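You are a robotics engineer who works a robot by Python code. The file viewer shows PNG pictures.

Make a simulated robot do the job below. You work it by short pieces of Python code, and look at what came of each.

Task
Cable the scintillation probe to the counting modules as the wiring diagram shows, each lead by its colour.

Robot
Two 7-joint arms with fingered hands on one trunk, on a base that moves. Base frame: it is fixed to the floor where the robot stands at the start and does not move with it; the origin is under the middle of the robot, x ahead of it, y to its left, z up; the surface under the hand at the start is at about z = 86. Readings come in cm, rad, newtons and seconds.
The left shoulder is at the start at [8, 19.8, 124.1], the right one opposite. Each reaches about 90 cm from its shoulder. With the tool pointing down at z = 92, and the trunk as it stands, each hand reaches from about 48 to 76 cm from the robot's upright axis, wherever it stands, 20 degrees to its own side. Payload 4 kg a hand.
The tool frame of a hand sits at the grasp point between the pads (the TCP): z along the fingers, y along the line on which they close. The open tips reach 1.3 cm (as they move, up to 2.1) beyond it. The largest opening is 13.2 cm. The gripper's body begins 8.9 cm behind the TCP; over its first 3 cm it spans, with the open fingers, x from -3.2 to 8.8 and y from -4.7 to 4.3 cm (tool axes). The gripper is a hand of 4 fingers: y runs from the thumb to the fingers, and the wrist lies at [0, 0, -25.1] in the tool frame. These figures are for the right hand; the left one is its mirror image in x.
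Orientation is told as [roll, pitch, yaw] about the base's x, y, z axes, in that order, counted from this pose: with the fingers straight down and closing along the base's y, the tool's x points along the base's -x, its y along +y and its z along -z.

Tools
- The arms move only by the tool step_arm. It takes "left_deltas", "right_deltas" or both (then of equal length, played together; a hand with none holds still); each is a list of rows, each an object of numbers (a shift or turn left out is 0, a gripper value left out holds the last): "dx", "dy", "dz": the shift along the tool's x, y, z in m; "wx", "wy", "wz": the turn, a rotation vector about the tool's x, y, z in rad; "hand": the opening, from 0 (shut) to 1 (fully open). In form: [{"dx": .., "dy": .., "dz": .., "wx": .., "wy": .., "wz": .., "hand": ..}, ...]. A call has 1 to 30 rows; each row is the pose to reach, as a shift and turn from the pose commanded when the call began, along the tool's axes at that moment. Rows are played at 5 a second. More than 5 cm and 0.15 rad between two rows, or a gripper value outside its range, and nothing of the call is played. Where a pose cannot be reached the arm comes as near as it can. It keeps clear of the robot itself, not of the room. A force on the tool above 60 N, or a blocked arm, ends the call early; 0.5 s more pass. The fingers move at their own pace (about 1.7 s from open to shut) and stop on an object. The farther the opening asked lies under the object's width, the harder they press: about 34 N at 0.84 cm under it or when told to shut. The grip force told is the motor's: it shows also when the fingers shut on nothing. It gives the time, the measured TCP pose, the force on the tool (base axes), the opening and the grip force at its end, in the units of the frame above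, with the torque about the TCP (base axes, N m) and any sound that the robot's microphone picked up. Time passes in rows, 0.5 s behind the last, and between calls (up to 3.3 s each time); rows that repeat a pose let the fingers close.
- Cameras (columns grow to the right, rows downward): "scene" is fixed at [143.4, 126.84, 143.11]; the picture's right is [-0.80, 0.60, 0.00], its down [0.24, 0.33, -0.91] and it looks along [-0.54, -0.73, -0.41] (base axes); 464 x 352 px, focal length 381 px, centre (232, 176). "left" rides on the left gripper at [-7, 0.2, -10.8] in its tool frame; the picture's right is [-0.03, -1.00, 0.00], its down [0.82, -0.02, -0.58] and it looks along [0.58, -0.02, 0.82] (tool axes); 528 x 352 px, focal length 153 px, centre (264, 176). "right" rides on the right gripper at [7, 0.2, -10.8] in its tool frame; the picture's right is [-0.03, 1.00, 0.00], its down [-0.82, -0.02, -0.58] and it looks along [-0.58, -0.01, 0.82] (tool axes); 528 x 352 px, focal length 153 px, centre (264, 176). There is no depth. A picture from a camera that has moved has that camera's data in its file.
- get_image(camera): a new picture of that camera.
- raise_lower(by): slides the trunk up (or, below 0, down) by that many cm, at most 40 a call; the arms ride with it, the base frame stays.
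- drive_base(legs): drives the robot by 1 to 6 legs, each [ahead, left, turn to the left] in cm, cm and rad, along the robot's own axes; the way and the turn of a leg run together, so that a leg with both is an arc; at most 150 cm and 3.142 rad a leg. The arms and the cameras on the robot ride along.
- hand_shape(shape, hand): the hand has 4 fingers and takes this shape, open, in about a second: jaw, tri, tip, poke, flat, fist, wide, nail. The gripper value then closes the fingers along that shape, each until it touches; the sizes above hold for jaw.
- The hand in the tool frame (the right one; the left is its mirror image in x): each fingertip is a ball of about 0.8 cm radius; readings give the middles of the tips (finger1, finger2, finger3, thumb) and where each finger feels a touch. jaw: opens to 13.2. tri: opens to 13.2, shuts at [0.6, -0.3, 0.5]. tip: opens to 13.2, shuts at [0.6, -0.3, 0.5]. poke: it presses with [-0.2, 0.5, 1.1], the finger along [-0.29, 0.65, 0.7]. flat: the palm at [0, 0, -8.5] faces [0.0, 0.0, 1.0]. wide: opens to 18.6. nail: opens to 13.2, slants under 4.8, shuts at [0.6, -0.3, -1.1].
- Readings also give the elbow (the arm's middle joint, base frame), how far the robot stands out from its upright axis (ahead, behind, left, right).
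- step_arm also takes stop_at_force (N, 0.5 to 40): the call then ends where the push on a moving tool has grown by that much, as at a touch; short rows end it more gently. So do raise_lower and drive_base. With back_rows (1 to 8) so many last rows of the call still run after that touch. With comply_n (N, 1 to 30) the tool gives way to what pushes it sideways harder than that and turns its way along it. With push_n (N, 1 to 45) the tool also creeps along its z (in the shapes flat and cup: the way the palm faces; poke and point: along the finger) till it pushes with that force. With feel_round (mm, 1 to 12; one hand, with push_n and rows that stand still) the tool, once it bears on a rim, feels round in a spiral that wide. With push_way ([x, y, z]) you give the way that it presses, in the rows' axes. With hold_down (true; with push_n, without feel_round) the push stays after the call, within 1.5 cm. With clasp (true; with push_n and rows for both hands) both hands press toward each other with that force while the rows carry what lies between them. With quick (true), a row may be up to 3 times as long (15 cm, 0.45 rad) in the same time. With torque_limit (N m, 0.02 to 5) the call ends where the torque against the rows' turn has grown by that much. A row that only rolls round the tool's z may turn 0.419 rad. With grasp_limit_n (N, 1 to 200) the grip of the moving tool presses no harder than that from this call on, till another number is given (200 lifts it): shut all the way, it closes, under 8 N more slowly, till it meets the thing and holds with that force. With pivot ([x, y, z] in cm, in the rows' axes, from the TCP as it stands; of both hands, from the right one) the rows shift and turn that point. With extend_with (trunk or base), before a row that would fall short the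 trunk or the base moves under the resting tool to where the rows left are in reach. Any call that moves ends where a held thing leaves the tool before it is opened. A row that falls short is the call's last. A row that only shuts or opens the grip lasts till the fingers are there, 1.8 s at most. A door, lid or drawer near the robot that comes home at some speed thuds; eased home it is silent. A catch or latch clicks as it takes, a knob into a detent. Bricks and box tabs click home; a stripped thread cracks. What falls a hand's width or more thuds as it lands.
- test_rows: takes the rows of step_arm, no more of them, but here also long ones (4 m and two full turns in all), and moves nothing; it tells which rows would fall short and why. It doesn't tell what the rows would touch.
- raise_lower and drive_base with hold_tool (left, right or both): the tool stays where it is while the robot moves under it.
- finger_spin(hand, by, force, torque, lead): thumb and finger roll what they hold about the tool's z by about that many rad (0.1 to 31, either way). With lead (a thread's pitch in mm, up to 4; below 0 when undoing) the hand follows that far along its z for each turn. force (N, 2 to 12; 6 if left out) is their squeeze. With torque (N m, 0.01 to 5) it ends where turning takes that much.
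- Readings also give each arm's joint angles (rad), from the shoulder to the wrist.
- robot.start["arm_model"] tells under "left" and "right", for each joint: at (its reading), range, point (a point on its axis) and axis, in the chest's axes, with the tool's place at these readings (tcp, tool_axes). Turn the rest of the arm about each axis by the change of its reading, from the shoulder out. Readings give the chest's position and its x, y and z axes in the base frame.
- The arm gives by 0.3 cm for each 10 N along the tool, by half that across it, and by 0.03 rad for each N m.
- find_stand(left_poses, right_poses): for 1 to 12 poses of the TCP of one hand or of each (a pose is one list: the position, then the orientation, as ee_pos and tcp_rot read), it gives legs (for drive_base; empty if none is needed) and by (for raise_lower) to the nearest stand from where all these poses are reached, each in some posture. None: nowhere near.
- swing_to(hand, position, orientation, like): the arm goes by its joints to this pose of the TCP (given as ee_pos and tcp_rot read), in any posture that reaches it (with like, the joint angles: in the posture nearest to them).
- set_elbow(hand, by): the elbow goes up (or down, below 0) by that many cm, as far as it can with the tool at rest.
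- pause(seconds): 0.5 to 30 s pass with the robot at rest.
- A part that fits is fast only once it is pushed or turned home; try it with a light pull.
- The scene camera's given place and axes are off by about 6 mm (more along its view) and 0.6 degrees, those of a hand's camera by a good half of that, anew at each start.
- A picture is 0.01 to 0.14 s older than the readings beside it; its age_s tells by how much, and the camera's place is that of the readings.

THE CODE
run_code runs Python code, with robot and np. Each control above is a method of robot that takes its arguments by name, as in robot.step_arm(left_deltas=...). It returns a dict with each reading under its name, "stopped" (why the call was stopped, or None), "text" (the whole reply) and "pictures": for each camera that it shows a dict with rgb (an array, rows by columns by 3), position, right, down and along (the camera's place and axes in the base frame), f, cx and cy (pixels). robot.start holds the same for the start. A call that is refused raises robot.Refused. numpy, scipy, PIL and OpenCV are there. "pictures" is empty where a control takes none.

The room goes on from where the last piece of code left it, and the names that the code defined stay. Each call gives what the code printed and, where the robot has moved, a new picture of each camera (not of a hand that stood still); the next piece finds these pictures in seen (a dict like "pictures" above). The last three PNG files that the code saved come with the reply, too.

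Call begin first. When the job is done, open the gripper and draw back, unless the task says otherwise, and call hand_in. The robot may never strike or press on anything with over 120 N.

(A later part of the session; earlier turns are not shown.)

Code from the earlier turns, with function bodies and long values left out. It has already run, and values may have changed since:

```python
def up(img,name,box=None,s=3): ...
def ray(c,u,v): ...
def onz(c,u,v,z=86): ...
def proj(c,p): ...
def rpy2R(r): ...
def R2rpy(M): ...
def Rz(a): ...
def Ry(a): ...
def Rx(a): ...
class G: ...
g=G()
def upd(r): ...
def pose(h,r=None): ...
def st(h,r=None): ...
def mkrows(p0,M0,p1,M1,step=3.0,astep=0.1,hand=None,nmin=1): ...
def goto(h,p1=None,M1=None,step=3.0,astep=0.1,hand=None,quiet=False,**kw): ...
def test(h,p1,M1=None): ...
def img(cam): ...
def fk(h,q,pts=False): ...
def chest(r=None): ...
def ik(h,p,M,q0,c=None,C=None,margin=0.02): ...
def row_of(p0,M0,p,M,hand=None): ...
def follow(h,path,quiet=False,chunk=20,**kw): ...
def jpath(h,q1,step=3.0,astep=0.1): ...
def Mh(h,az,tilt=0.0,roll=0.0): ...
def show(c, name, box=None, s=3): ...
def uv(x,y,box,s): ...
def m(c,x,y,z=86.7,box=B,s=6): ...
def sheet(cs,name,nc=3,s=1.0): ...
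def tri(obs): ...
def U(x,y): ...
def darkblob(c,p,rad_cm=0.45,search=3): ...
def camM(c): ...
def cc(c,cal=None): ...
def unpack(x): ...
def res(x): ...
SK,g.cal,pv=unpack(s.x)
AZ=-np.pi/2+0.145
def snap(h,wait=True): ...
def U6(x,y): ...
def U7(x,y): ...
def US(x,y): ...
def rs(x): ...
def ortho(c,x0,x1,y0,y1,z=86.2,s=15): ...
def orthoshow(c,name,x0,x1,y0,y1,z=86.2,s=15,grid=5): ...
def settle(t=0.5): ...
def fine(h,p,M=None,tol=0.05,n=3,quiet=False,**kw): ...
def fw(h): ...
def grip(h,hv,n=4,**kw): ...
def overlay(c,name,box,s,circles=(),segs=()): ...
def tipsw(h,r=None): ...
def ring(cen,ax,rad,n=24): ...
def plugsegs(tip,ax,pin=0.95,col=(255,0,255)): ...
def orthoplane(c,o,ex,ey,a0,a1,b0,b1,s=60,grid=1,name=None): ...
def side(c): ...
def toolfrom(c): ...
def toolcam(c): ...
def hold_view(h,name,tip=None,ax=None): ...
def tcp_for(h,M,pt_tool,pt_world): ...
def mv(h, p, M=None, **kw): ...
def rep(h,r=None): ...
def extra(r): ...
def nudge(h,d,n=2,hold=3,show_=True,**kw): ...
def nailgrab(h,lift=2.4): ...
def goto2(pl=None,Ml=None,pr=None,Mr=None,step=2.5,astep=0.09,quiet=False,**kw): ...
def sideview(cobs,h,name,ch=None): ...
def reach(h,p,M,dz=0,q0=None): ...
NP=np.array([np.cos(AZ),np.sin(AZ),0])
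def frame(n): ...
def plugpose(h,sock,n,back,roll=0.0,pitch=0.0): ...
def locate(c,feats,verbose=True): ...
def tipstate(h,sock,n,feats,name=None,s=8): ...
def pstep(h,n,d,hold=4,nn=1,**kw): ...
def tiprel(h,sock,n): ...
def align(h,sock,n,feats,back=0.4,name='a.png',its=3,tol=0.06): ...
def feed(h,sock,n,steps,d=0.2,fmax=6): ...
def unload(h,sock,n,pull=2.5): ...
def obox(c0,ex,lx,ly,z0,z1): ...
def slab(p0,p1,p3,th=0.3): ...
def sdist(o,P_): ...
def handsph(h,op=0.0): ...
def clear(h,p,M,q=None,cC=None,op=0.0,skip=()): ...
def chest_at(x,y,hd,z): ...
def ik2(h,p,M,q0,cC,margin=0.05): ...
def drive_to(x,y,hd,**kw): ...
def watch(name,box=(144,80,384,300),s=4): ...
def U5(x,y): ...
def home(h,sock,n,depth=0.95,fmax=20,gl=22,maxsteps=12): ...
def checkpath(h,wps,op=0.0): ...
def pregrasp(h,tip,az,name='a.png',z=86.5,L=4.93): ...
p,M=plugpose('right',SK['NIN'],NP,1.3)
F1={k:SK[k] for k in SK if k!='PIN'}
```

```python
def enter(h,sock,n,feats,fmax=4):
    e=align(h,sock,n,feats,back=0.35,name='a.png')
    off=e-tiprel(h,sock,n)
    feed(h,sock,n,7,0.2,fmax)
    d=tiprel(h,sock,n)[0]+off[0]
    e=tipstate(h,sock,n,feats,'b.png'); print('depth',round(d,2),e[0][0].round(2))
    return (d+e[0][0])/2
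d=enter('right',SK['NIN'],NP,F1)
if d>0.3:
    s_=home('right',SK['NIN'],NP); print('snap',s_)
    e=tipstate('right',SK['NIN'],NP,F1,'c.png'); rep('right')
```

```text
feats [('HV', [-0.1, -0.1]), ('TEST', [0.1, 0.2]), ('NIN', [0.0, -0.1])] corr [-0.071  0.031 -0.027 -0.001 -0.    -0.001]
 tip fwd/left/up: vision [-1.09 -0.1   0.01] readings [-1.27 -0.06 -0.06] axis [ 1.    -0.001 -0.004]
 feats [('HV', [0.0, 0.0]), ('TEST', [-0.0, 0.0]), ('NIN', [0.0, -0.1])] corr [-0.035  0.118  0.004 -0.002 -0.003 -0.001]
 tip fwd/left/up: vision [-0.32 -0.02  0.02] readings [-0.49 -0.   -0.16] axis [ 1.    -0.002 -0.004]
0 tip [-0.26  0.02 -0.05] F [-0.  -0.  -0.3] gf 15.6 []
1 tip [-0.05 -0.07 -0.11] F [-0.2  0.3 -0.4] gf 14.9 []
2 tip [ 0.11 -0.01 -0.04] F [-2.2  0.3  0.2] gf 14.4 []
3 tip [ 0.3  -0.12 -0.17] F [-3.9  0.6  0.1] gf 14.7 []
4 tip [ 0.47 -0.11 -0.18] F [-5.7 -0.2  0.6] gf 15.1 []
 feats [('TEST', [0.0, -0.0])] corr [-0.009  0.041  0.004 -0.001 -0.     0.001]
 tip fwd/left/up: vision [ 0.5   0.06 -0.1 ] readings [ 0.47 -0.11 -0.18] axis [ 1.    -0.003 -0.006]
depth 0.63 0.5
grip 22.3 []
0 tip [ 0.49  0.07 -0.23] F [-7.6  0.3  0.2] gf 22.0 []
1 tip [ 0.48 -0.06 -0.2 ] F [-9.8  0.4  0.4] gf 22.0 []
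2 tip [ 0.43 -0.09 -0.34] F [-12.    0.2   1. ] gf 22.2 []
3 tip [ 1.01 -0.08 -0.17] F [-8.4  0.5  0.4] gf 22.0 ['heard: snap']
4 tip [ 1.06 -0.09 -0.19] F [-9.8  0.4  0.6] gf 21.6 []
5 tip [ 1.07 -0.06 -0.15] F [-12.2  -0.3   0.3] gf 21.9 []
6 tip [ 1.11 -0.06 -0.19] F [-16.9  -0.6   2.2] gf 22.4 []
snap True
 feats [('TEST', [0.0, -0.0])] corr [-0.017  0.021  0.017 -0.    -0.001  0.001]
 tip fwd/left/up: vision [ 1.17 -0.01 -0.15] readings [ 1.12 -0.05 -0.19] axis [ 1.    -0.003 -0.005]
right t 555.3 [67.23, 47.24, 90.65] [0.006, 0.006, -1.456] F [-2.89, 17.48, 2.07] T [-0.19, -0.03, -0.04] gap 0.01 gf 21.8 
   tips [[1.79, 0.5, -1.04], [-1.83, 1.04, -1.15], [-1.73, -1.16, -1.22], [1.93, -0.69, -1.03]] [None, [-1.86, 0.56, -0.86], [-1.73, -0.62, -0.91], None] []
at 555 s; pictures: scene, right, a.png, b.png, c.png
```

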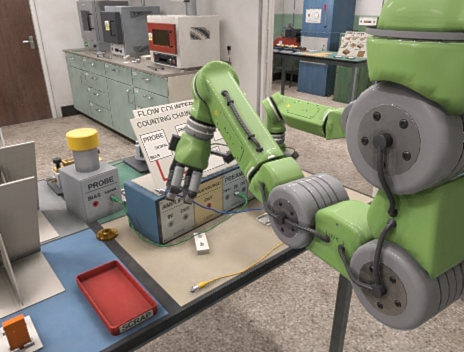

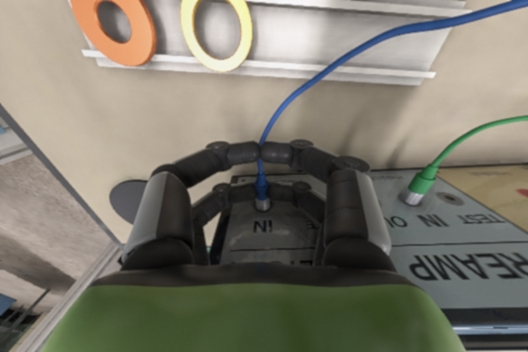

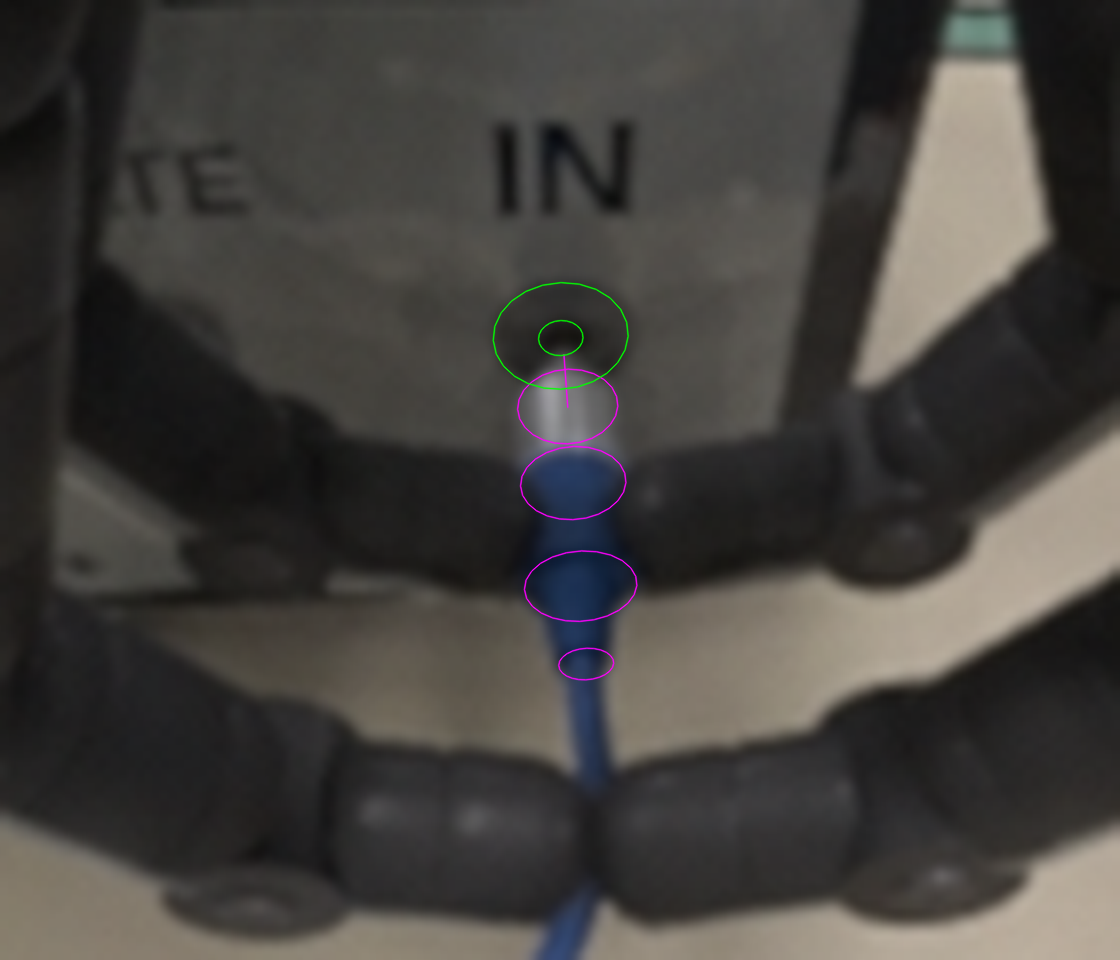

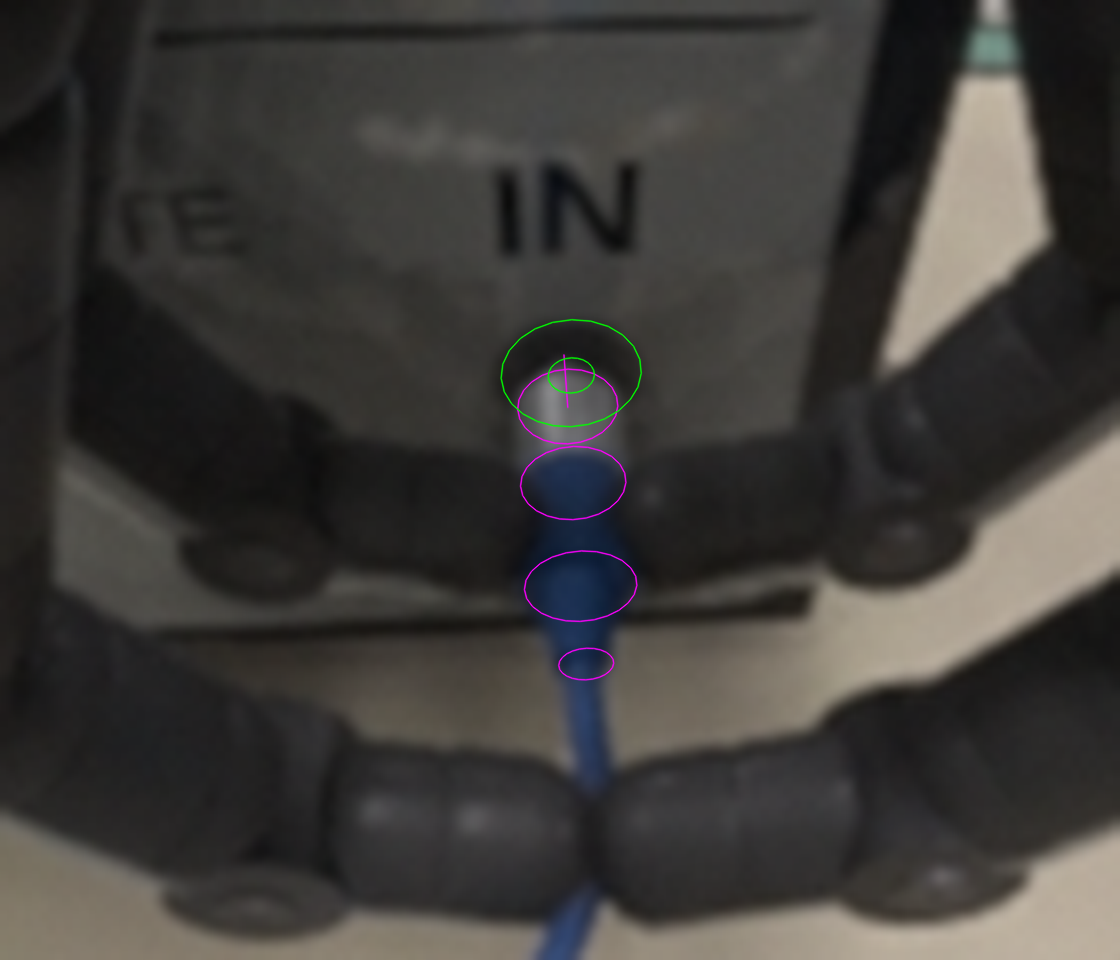

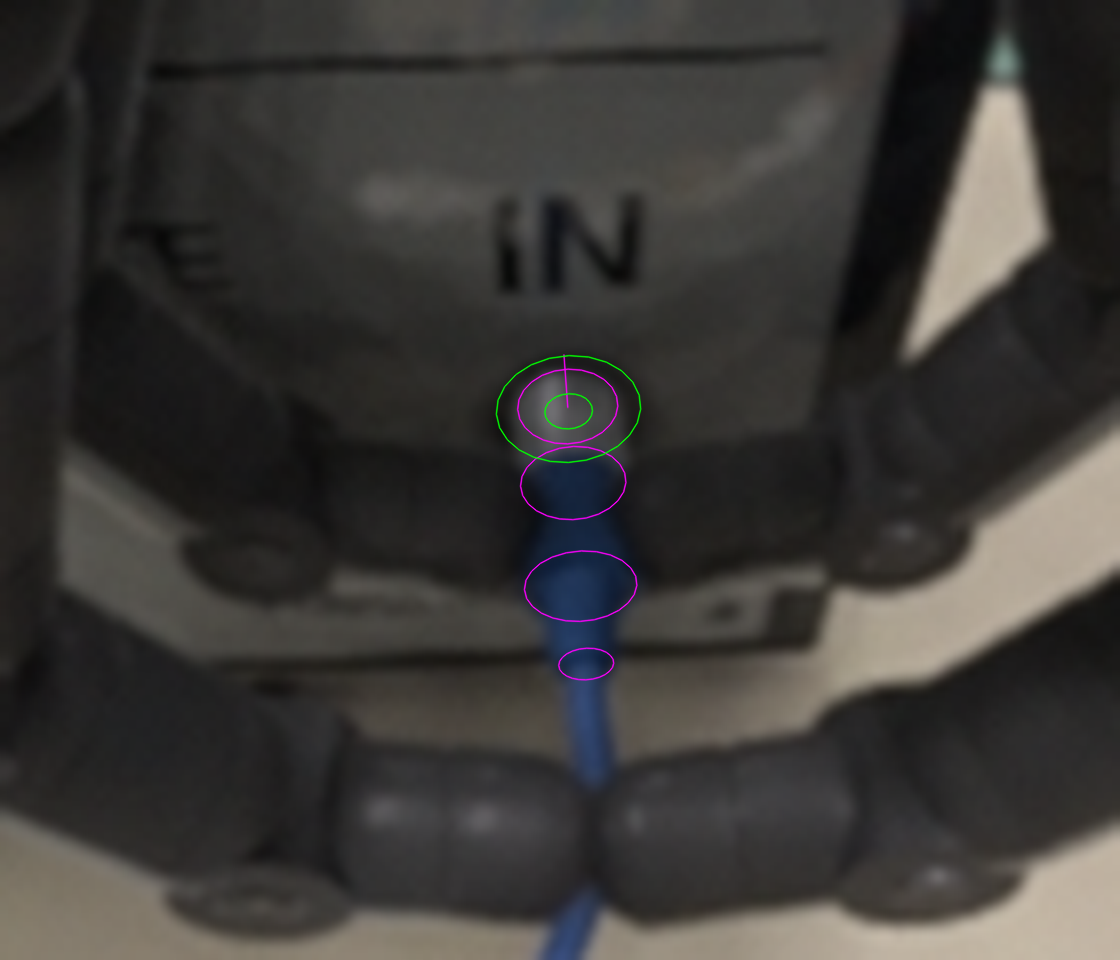

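```python
def release(h,sock,n,op=0.2):
    unload(h,sock,n)
    upd(robot.step_arm(**{h+'_deltas':[{'hand':op}]*4})); rep(h)
    p,M=pose(h); r=goto(h,p-M[:,2]*3-np.array(n)*0.4,M,step=0.6,stop_at_force=3,quiet=True); print(extra(r))
    return r
r=release('right',SK['NIN'],NP)
r=goto('right',[64,55,100],Mh('right',AZ+0.4,0.2),step=1.5)
c=snap('right'); show(c,'a.png',(64,80,464,340),3.3)
p,M=plugpose('left',SK['AOUT'],NP,3.0)
r=goto('left',p+[2,3,7],Mh('left',AZ+0.3,0.1),step=1.5,quiet=True)
r=goto('left',p,M,step=1.2,quiet=True)
p,M=plugpose('left',SK['AOUT'],NP,1.3); settle(); goto('left',p,M,step=0.8)
F1={k:SK[k] for k in SK if k not in('PIN','NIN')}
e=tipstate('left',SK['AOUT'],NP,F1,'b.png')
```

```text
unload [ 1.12 -0.05 -0.19] [-17.5  -0.8   2.2] []
 unload [ 1.09 -0.04 -0.16] [-10.7  -1.    0.4] []
 unload [ 1.05 -0.06 -0.11] [-3.5 -0.1 -1.9] []
 unload [ 1.01  0.02 -0.27] [-0.4 -0.4 -2.4] []
 unload [ 0.98  0.02 -0.24] [ 2.2  0.3 -0.7] []
 rest [ 0.98  0.02 -0.25] [ 2.8  0.6 -0.4] []
right t 562.9 [67.13, 47.47, 90.59] [0.003, 0.003, -1.454] F [0.33, -0.44, -0.02] T [0.0, 0.0, 0.0] gap 2.68 gf 0.0 
   tips [[1.77, 2.04, -1.12], [-1.83, 2.01, -1.06], [-1.74, -2.1, -1.05], [1.84, -2.11, -1.03]] None []
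[]
right t 566.5 p [64.15, 54.96, 99.96] rot [0.001, -0.198, -1.023] F [0.4, 0.0, 0.3] T [-0.01, -0.02, -0.01] gap 2.68 gf 0.0 stop None
  err [ 0.15 -0.04 -0.04] 0.004 q [0.103, 0.208, 1.072, 0.766, 2.349, 2.41, 0.056]
left t 573.0 p [99.07, 54.6, 90.62] rot [0.004, 0.001, 1.711] F [0.3, 0.2, -1.1] T [0.04, -0.03, 0.0] gap 0.0 gf 15.5 stop None
  err [-0.25 -0.01 -0.13] 0.006 q [-0.129, 0.408, 0.785, 0.571, 2.37, 2.197, 1.063]
 feats [('AOUT', [0.1, -0.1])] corr [-0.138  0.067 -0.018 -0.001 -0.002  0.   ]
 tip fwd/left/up: vision [-1.15 -0.24 -0.02] readings [-1.29 -0.27 -0.11] axis [ 1.    -0.006  0.001]
at 575 s; pictures: scene, right, left, a.png, b.png
```

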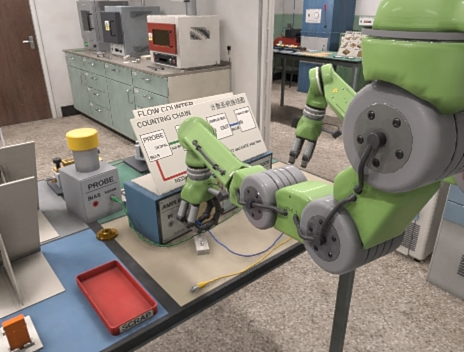

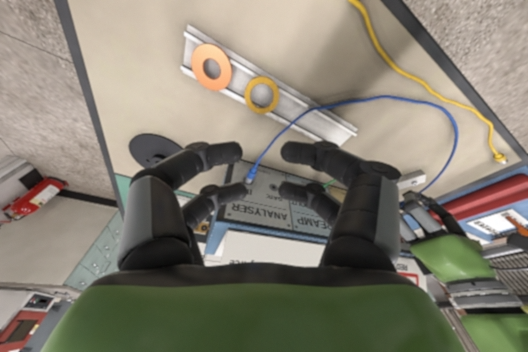

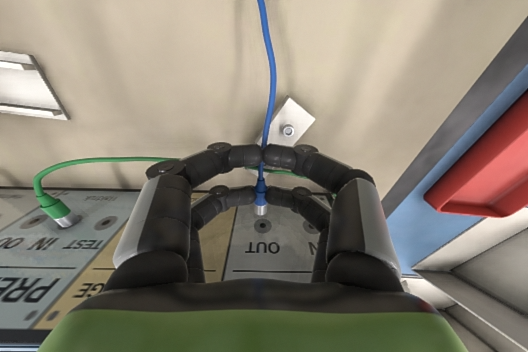

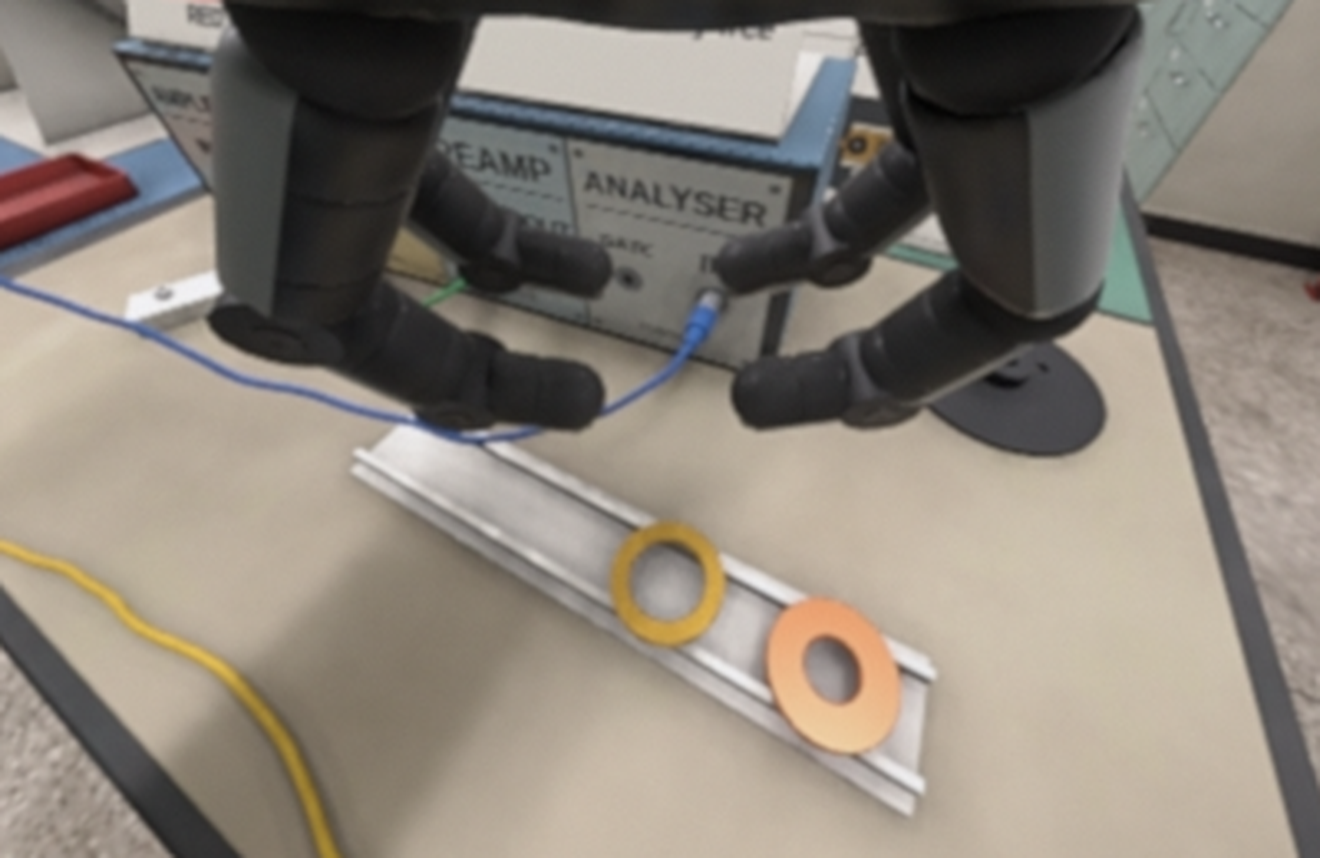

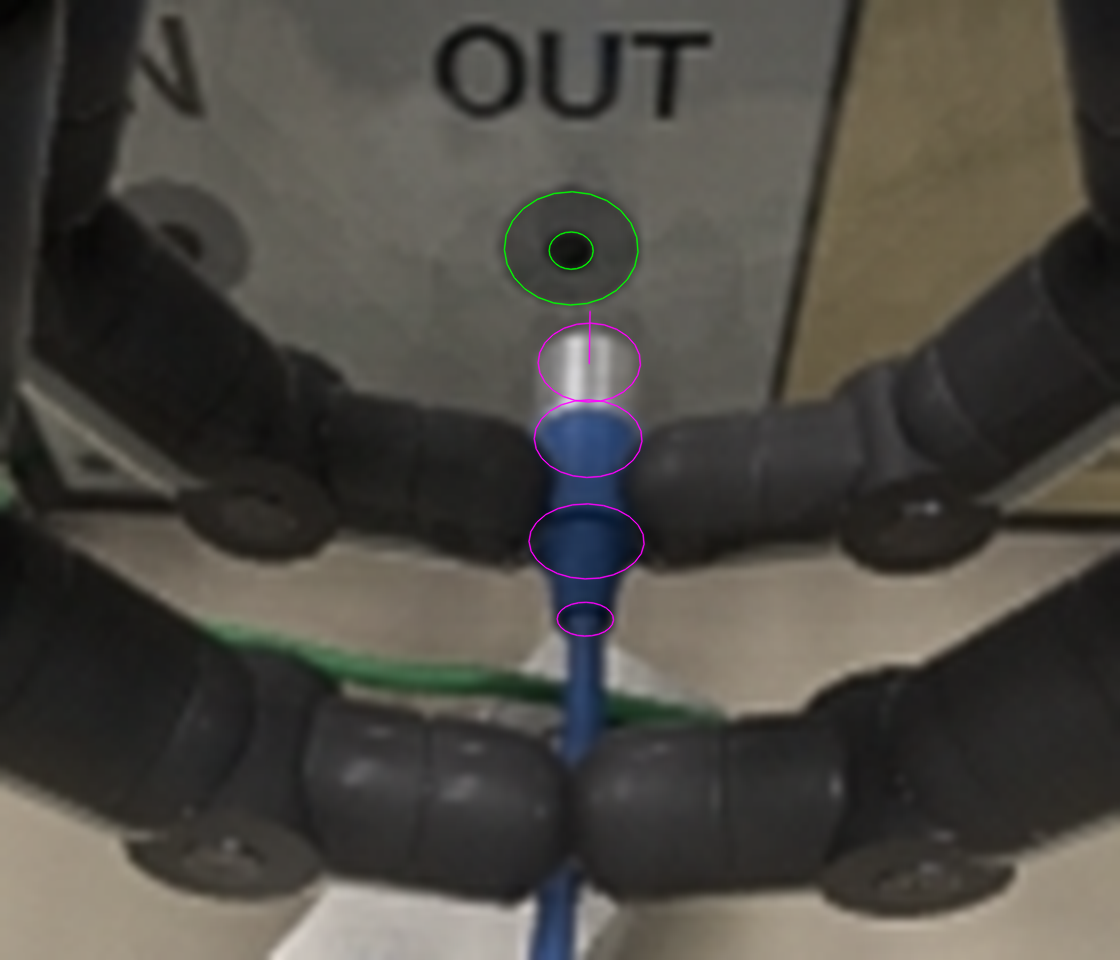

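```python
g.tip['left']=(np.array([5.12,0.02,-0.68]),np.array([1,0,0.]))
d=enter('left',SK['AOUT'],NP,F1)
if d>0.3:
    s_=home('left',SK['AOUT'],NP); print('snap',s_)
    e=tipstate('left',SK['AOUT'],NP,F1,'c.png'); rep('left')
```

```text
feats [('AOUT', [0.1, -0.1])] corr [-0.137  0.066 -0.018 -0.001 -0.002  0.   ]
 tip fwd/left/up: vision [-1.17 -0.23 -0.11] readings [-1.33 -0.26 -0.21] axis [ 1.    -0.006  0.001]
 feats [('AOUT', [-0.0, -0.0]), ('TEST', [0.0, -0.0])] corr [-0.035  0.036 -0.082 -0.001 -0.002  0.   ]
 tip fwd/left/up: vision [-0.37  0.13 -0.06] readings [-0.41  0.11 -0.17] axis [ 1.    -0.006  0.002]
 feats [('AOUT', [-0.0, -0.0]), ('TEST', [0.0, -0.0])] corr [-0.012  0.1   -0.04  -0.002 -0.001 -0.   ]
 tip fwd/left/up: vision [-0.35 -0.07 -0.  ] readings [-0.4  -0.1  -0.06] axis [ 1.    -0.006  0.002]
 feats [('AOUT', [0.1, 0.0]), ('TEST', [-0.0, -0.1])] corr [-0.026  0.066  0.028 -0.001 -0.    -0.002]
 tip fwd/left/up: vision [-0.29 -0.11 -0.01] readings [-0.34 -0.07  0.03] axis [ 1.    -0.004  0.002]
0 tip [-0.34  0.14  0.03] F [-0.  -0.2 -0.2] gf 15.5 []
1 tip [-0.02  0.07 -0.15] F [ 0.4 -0.2 -0.2] gf 14.8 []
2 tip [ 0.18  0.06 -0.16] F [-2.  -0.1 -0.6] gf 15.2 []
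3 tip [ 0.35  0.01 -0.12] F [-3.7 -0.1 -0.8] gf 16.1 []
4 tip [0.44 0.01 0.11] F [-5.4  0.7 -0.7] gf 15.3 []
 feats [('TEST', [0.0, -0.0])] corr [-0.032  0.037 -0.047 -0.001 -0.002 -0.001]
 tip fwd/left/up: vision [ 0.49 -0.03 -0.  ] readings [0.44 0.01 0.11] axis [ 1.    -0.004 -0.   ]
depth 0.5 0.49
grip 21.8 []
0 tip [0.5  0.02 0.08] F [-6.5 -0.2 -0.5] gf 21.8 []
1 tip [ 0.58 -0.03 -0.04] F [-8.2  0.3 -0.9] gf 22.0 []
2 tip [ 0.66  0.06 -0.24] F [-10.4  -0.1   0.2] gf 22.4 []
3 tip [ 0.88  0.01 -0.15] F [-8.9  0.8 -0.6] gf 22.1 []
4 tip [ 0.98 -0.01 -0.05] F [-8.8  0.5 -0.5] gf 21.9 ['heard: snap']
5 tip [ 1.13 -0.02 -0.01] F [-11.    1.    0.1] gf 22.1 []
6 tip [ 1.13 -0.01 -0.02] F [-12.5   0.5   1.1] gf 21.8 []
7 tip [ 1.15 -0.01 -0.02] F [-15.8   0.3   0.6] gf 22.0 []
snap True
no features
 tip fwd/left/up: vision [ 1.04 -0.04 -0.26] readings [ 1.15 -0.01 -0.02] axis [ 1.    -0.004 -0.002]
left t 596.2 [99.67, 52.15, 90.82] [0.005, 0.001, 1.713] F [-1.55, 16.21, 0.87] T [-0.15, -0.02, 0.05] gap 0.0 gf 22.5 
   tips [[-1.78, 0.51, -1.0], [1.75, 1.03, -1.17], [1.81, -1.05, -1.12], [-1.91, -0.69, -0.97]] [None, [1.83, 0.48, -0.76], [1.85, -0.59, -0.74], None] []
at 596 s; pictures: scene, left, a.png, b.png, c.png
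```

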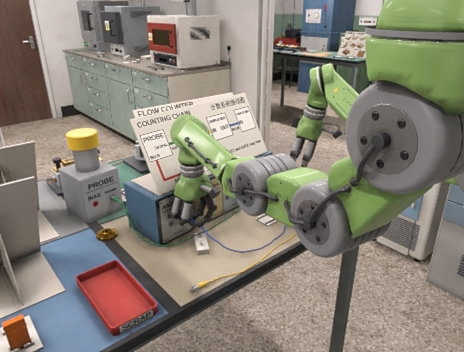

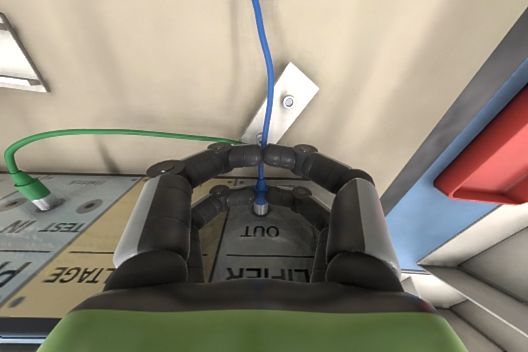

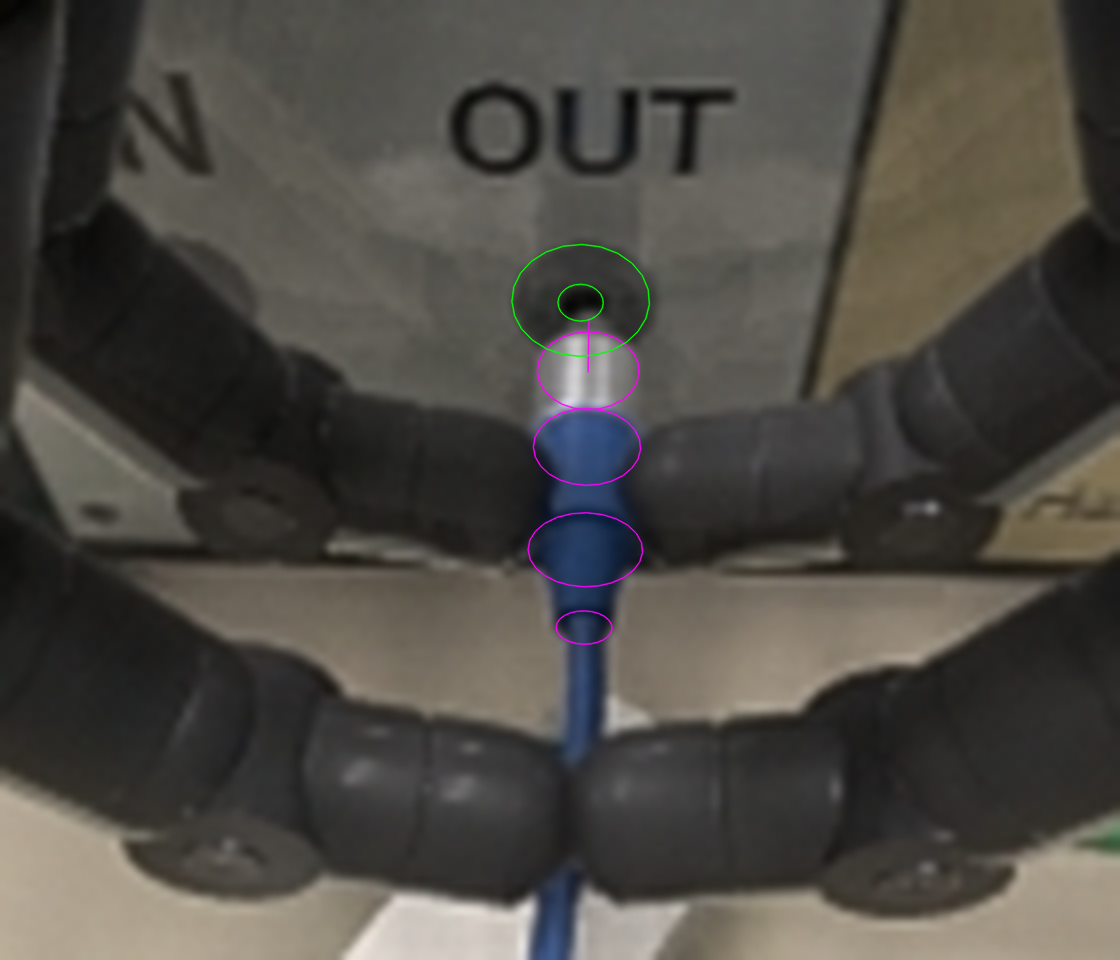

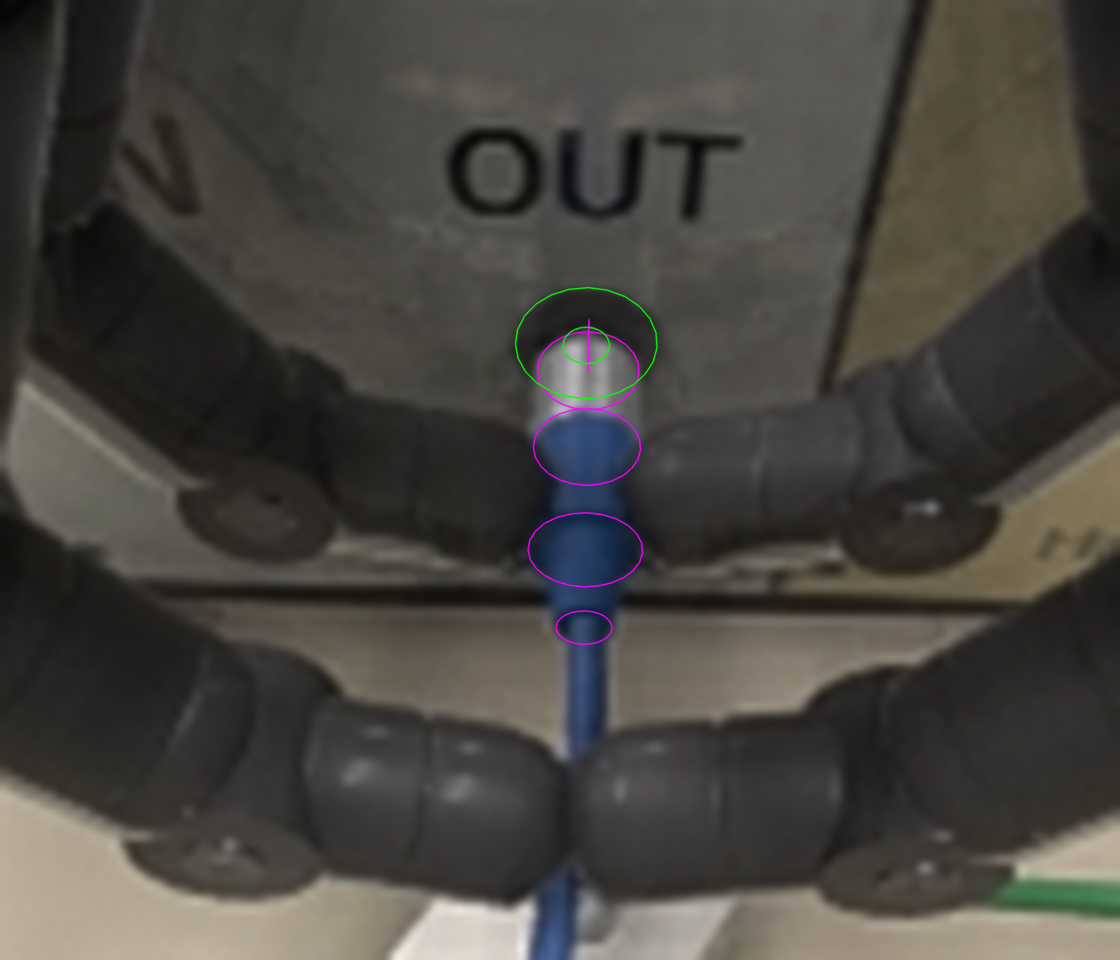

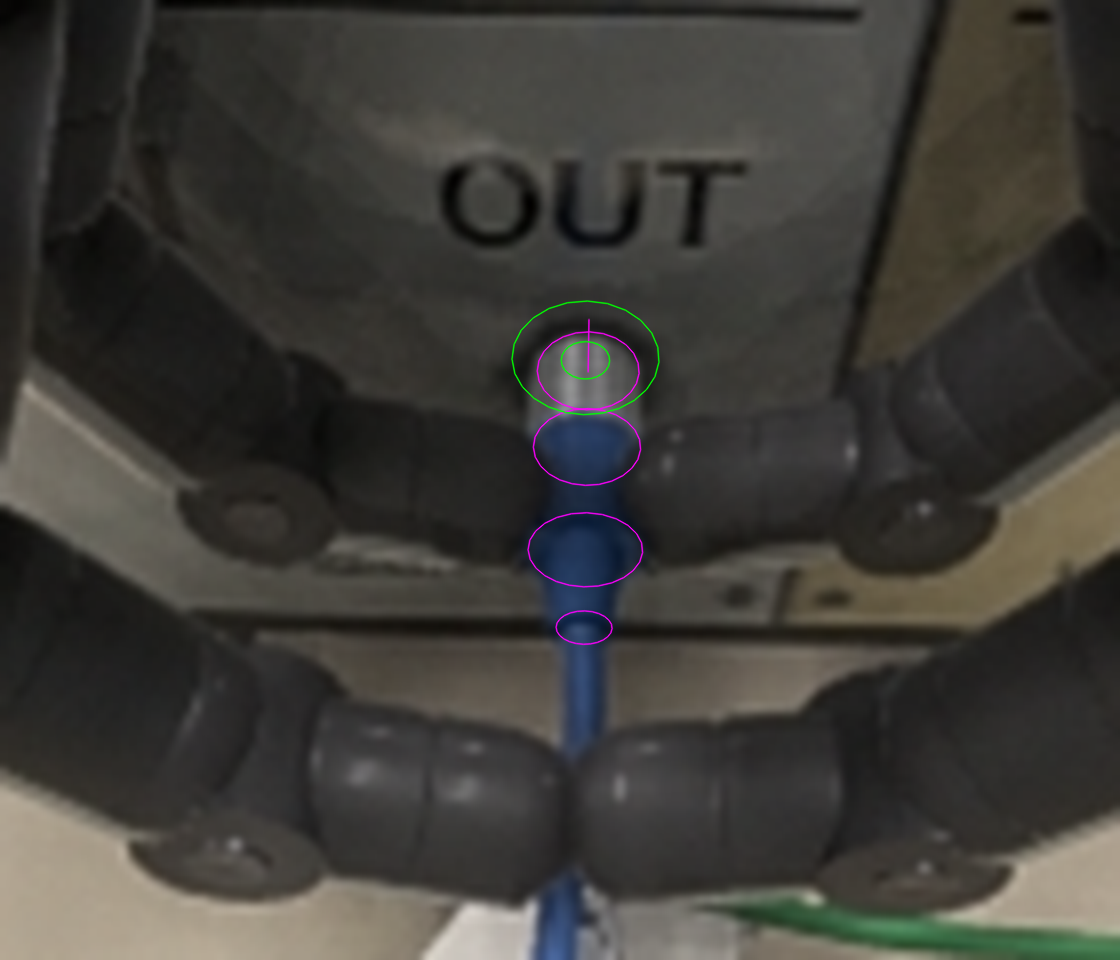

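```python
r=release('left',SK['AOUT'],NP)
r=goto('left',[101,60,100],Mh('left',AZ+0.2,0.15),step=1.5,quiet=True)
c=snap('left'); show(c,'c.png',(0,100,528,352),2.7)
r=goto2([107,69.2,94],Mh('left',0.0),[54.2,67.2,95],Mh('right',np.pi))
r=upd(robot.step_arm(right_deltas=[{'hand':0.135}]*3,left_deltas=[{'hand':0.135}]*3))
r=goto2([107,69.2,90],None,[54.2,67.2,90],None,quiet=True)
cl=snap('left'); cr=snap('right',False)
orthoshow(cl,'a.png',98,116,61,75,z=86.6,s=60,grid=1); orthoshow(cr,'b.png',45,63,59,73,z=86.6,s=60,grid=1);
```

```text
unload [ 1.15 -0.01 -0.02] [-16.2   0.5   0.7] []
 unload [ 1.14  0.01 -0.01] [-10.9  -0.6  -0.4] []
 unload [ 1.13  0.02 -0.  ] [-4.7 -0.9 -1.2] []
 unload [ 1.09  0.08 -0.23] [ 1.3 -1.  -0.8] []
 unload [ 1.09  0.07 -0.22] [ 3.9 -1.6 -0.7] []
 rest [ 1.09  0.08 -0.22] [ 2.9 -0.7 -0.6] []
left t 603.7 [99.78, 52.25, 90.62] [0.004, 0.002, 1.711] F [-0.36, -0.58, -0.03] T [0.0, 0.01, -0.02] gap 2.75 gf 0.0 
   tips [[-1.84, 2.12, -1.11], [1.84, 2.18, -1.08], [1.77, -2.09, -1.14], [-1.84, -2.06, -1.13]] None []
[]
left [106.9, 69.05, 94.01] [-0.007, 0.005, -3.138] err [-0.1 -0.2  0. ] F [-0.2, 0.3, 0.0] gf 0.0 q [0.016, -0.278, 1.187, 1.147, 1.84, 2.862, 1.829]
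right [53.98, 67.33, 94.91] [0.005, 0.001, -3.139] err [-0.2  0.1 -0.1] F [0.9, -0.3, -0.5] gf 0.0 q [0.298, -0.096, 1.073, 1.093, 1.829, 2.882, 1.531]
[]
at 617 s; pictures: scene, right, left, c.png, a.png, b.png
```

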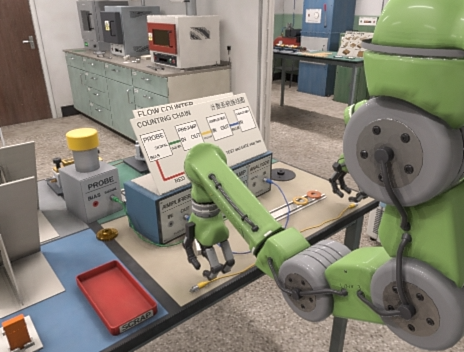

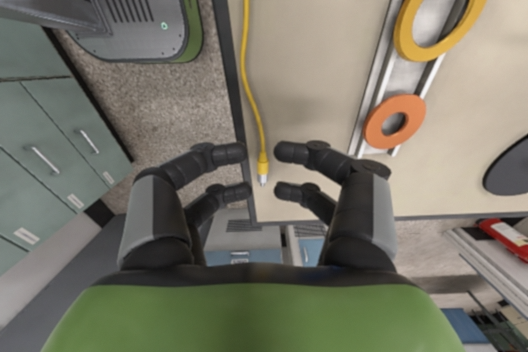

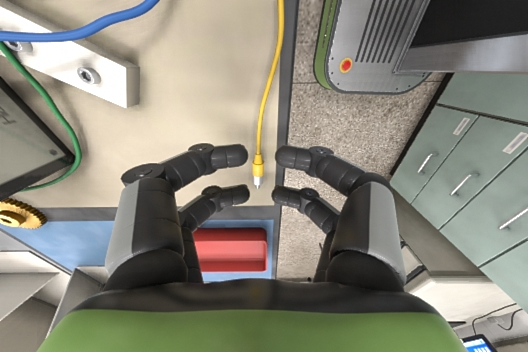

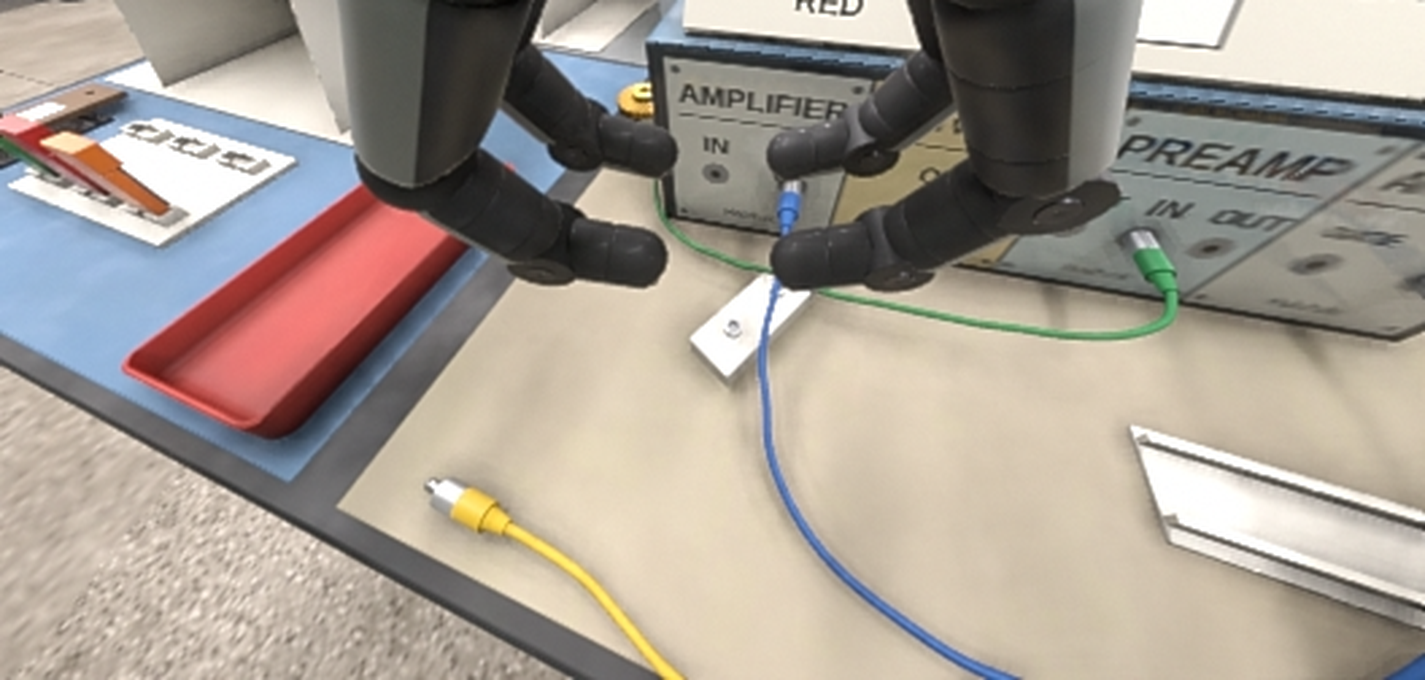

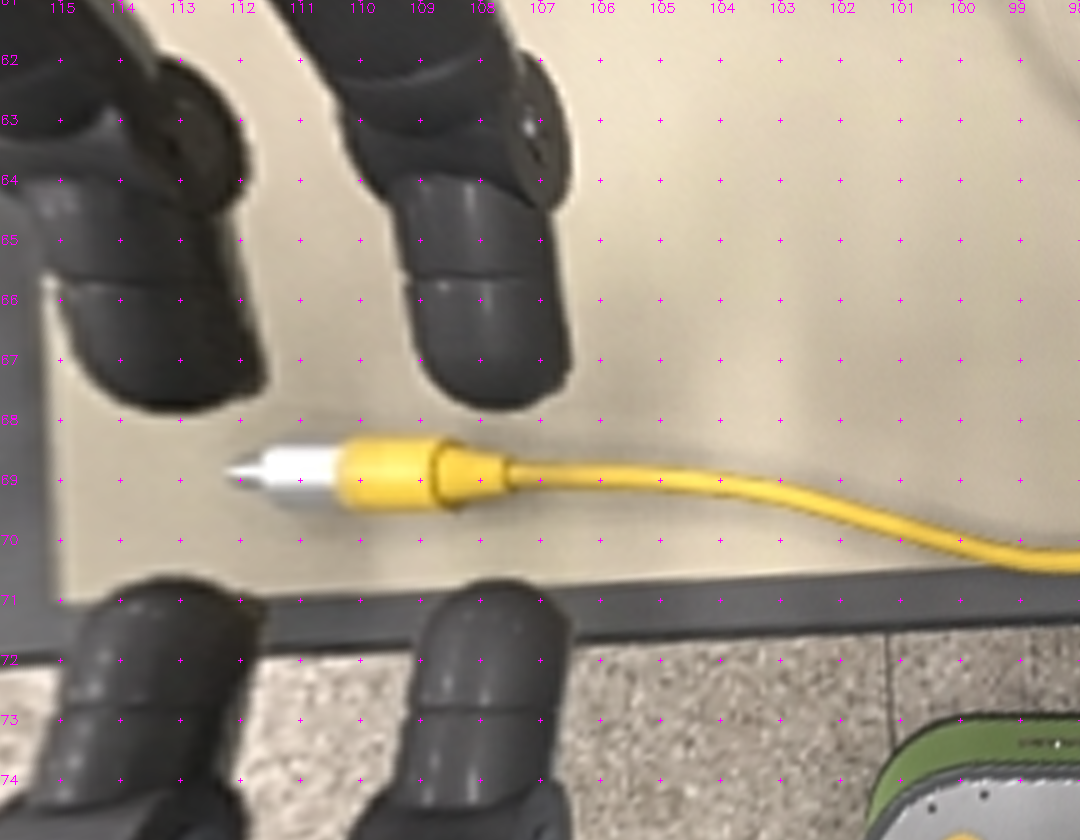

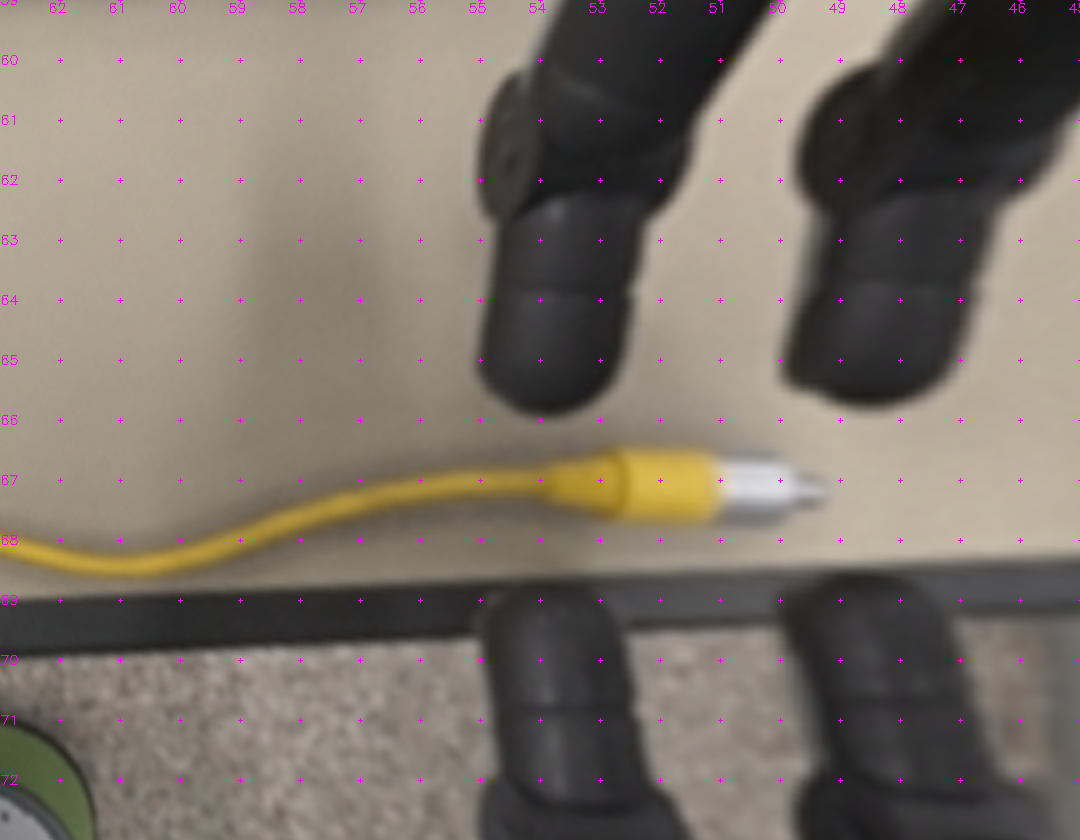

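```python
pregrasp('left',[112.25,68.88],-0.005,'a.png',L=4.9)
pregrasp('right',[49.25,67.18],np.pi-0.035,'b.png',L=4.93)
```

```text
cam pose [107.34  68.83  86.51]
left t 620.3 [107.36, 68.81, 86.36] [0.003, -0.002, 3.139] F [0.21, 0.1, -0.13] T [0.01, 0.0, 0.0] gap 1.69 gf 0.1 
   tips [[-1.82, 1.69, -1.07], [1.79, 1.67, -1.17], [1.84, -1.66, -1.08], [-1.76, -1.74, -1.13]] None []
cam pose [54.23 66.88 86.61]
right t 623.4 [54.22, 66.92, 86.43] [-0.001, 0.003, 3.102] F [0.23, 0.1, 0.31] T [0.0, -0.01, 0.0] gap 1.76 gf 0.0 
   tips [[1.8, 1.64, -1.0], [-1.73, 1.71, -1.06], [-1.81, -1.66, -1.13], [1.84, -1.76, -1.07]] None []
at 623 s; pictures: scene, right, left, a.png, b.png
```

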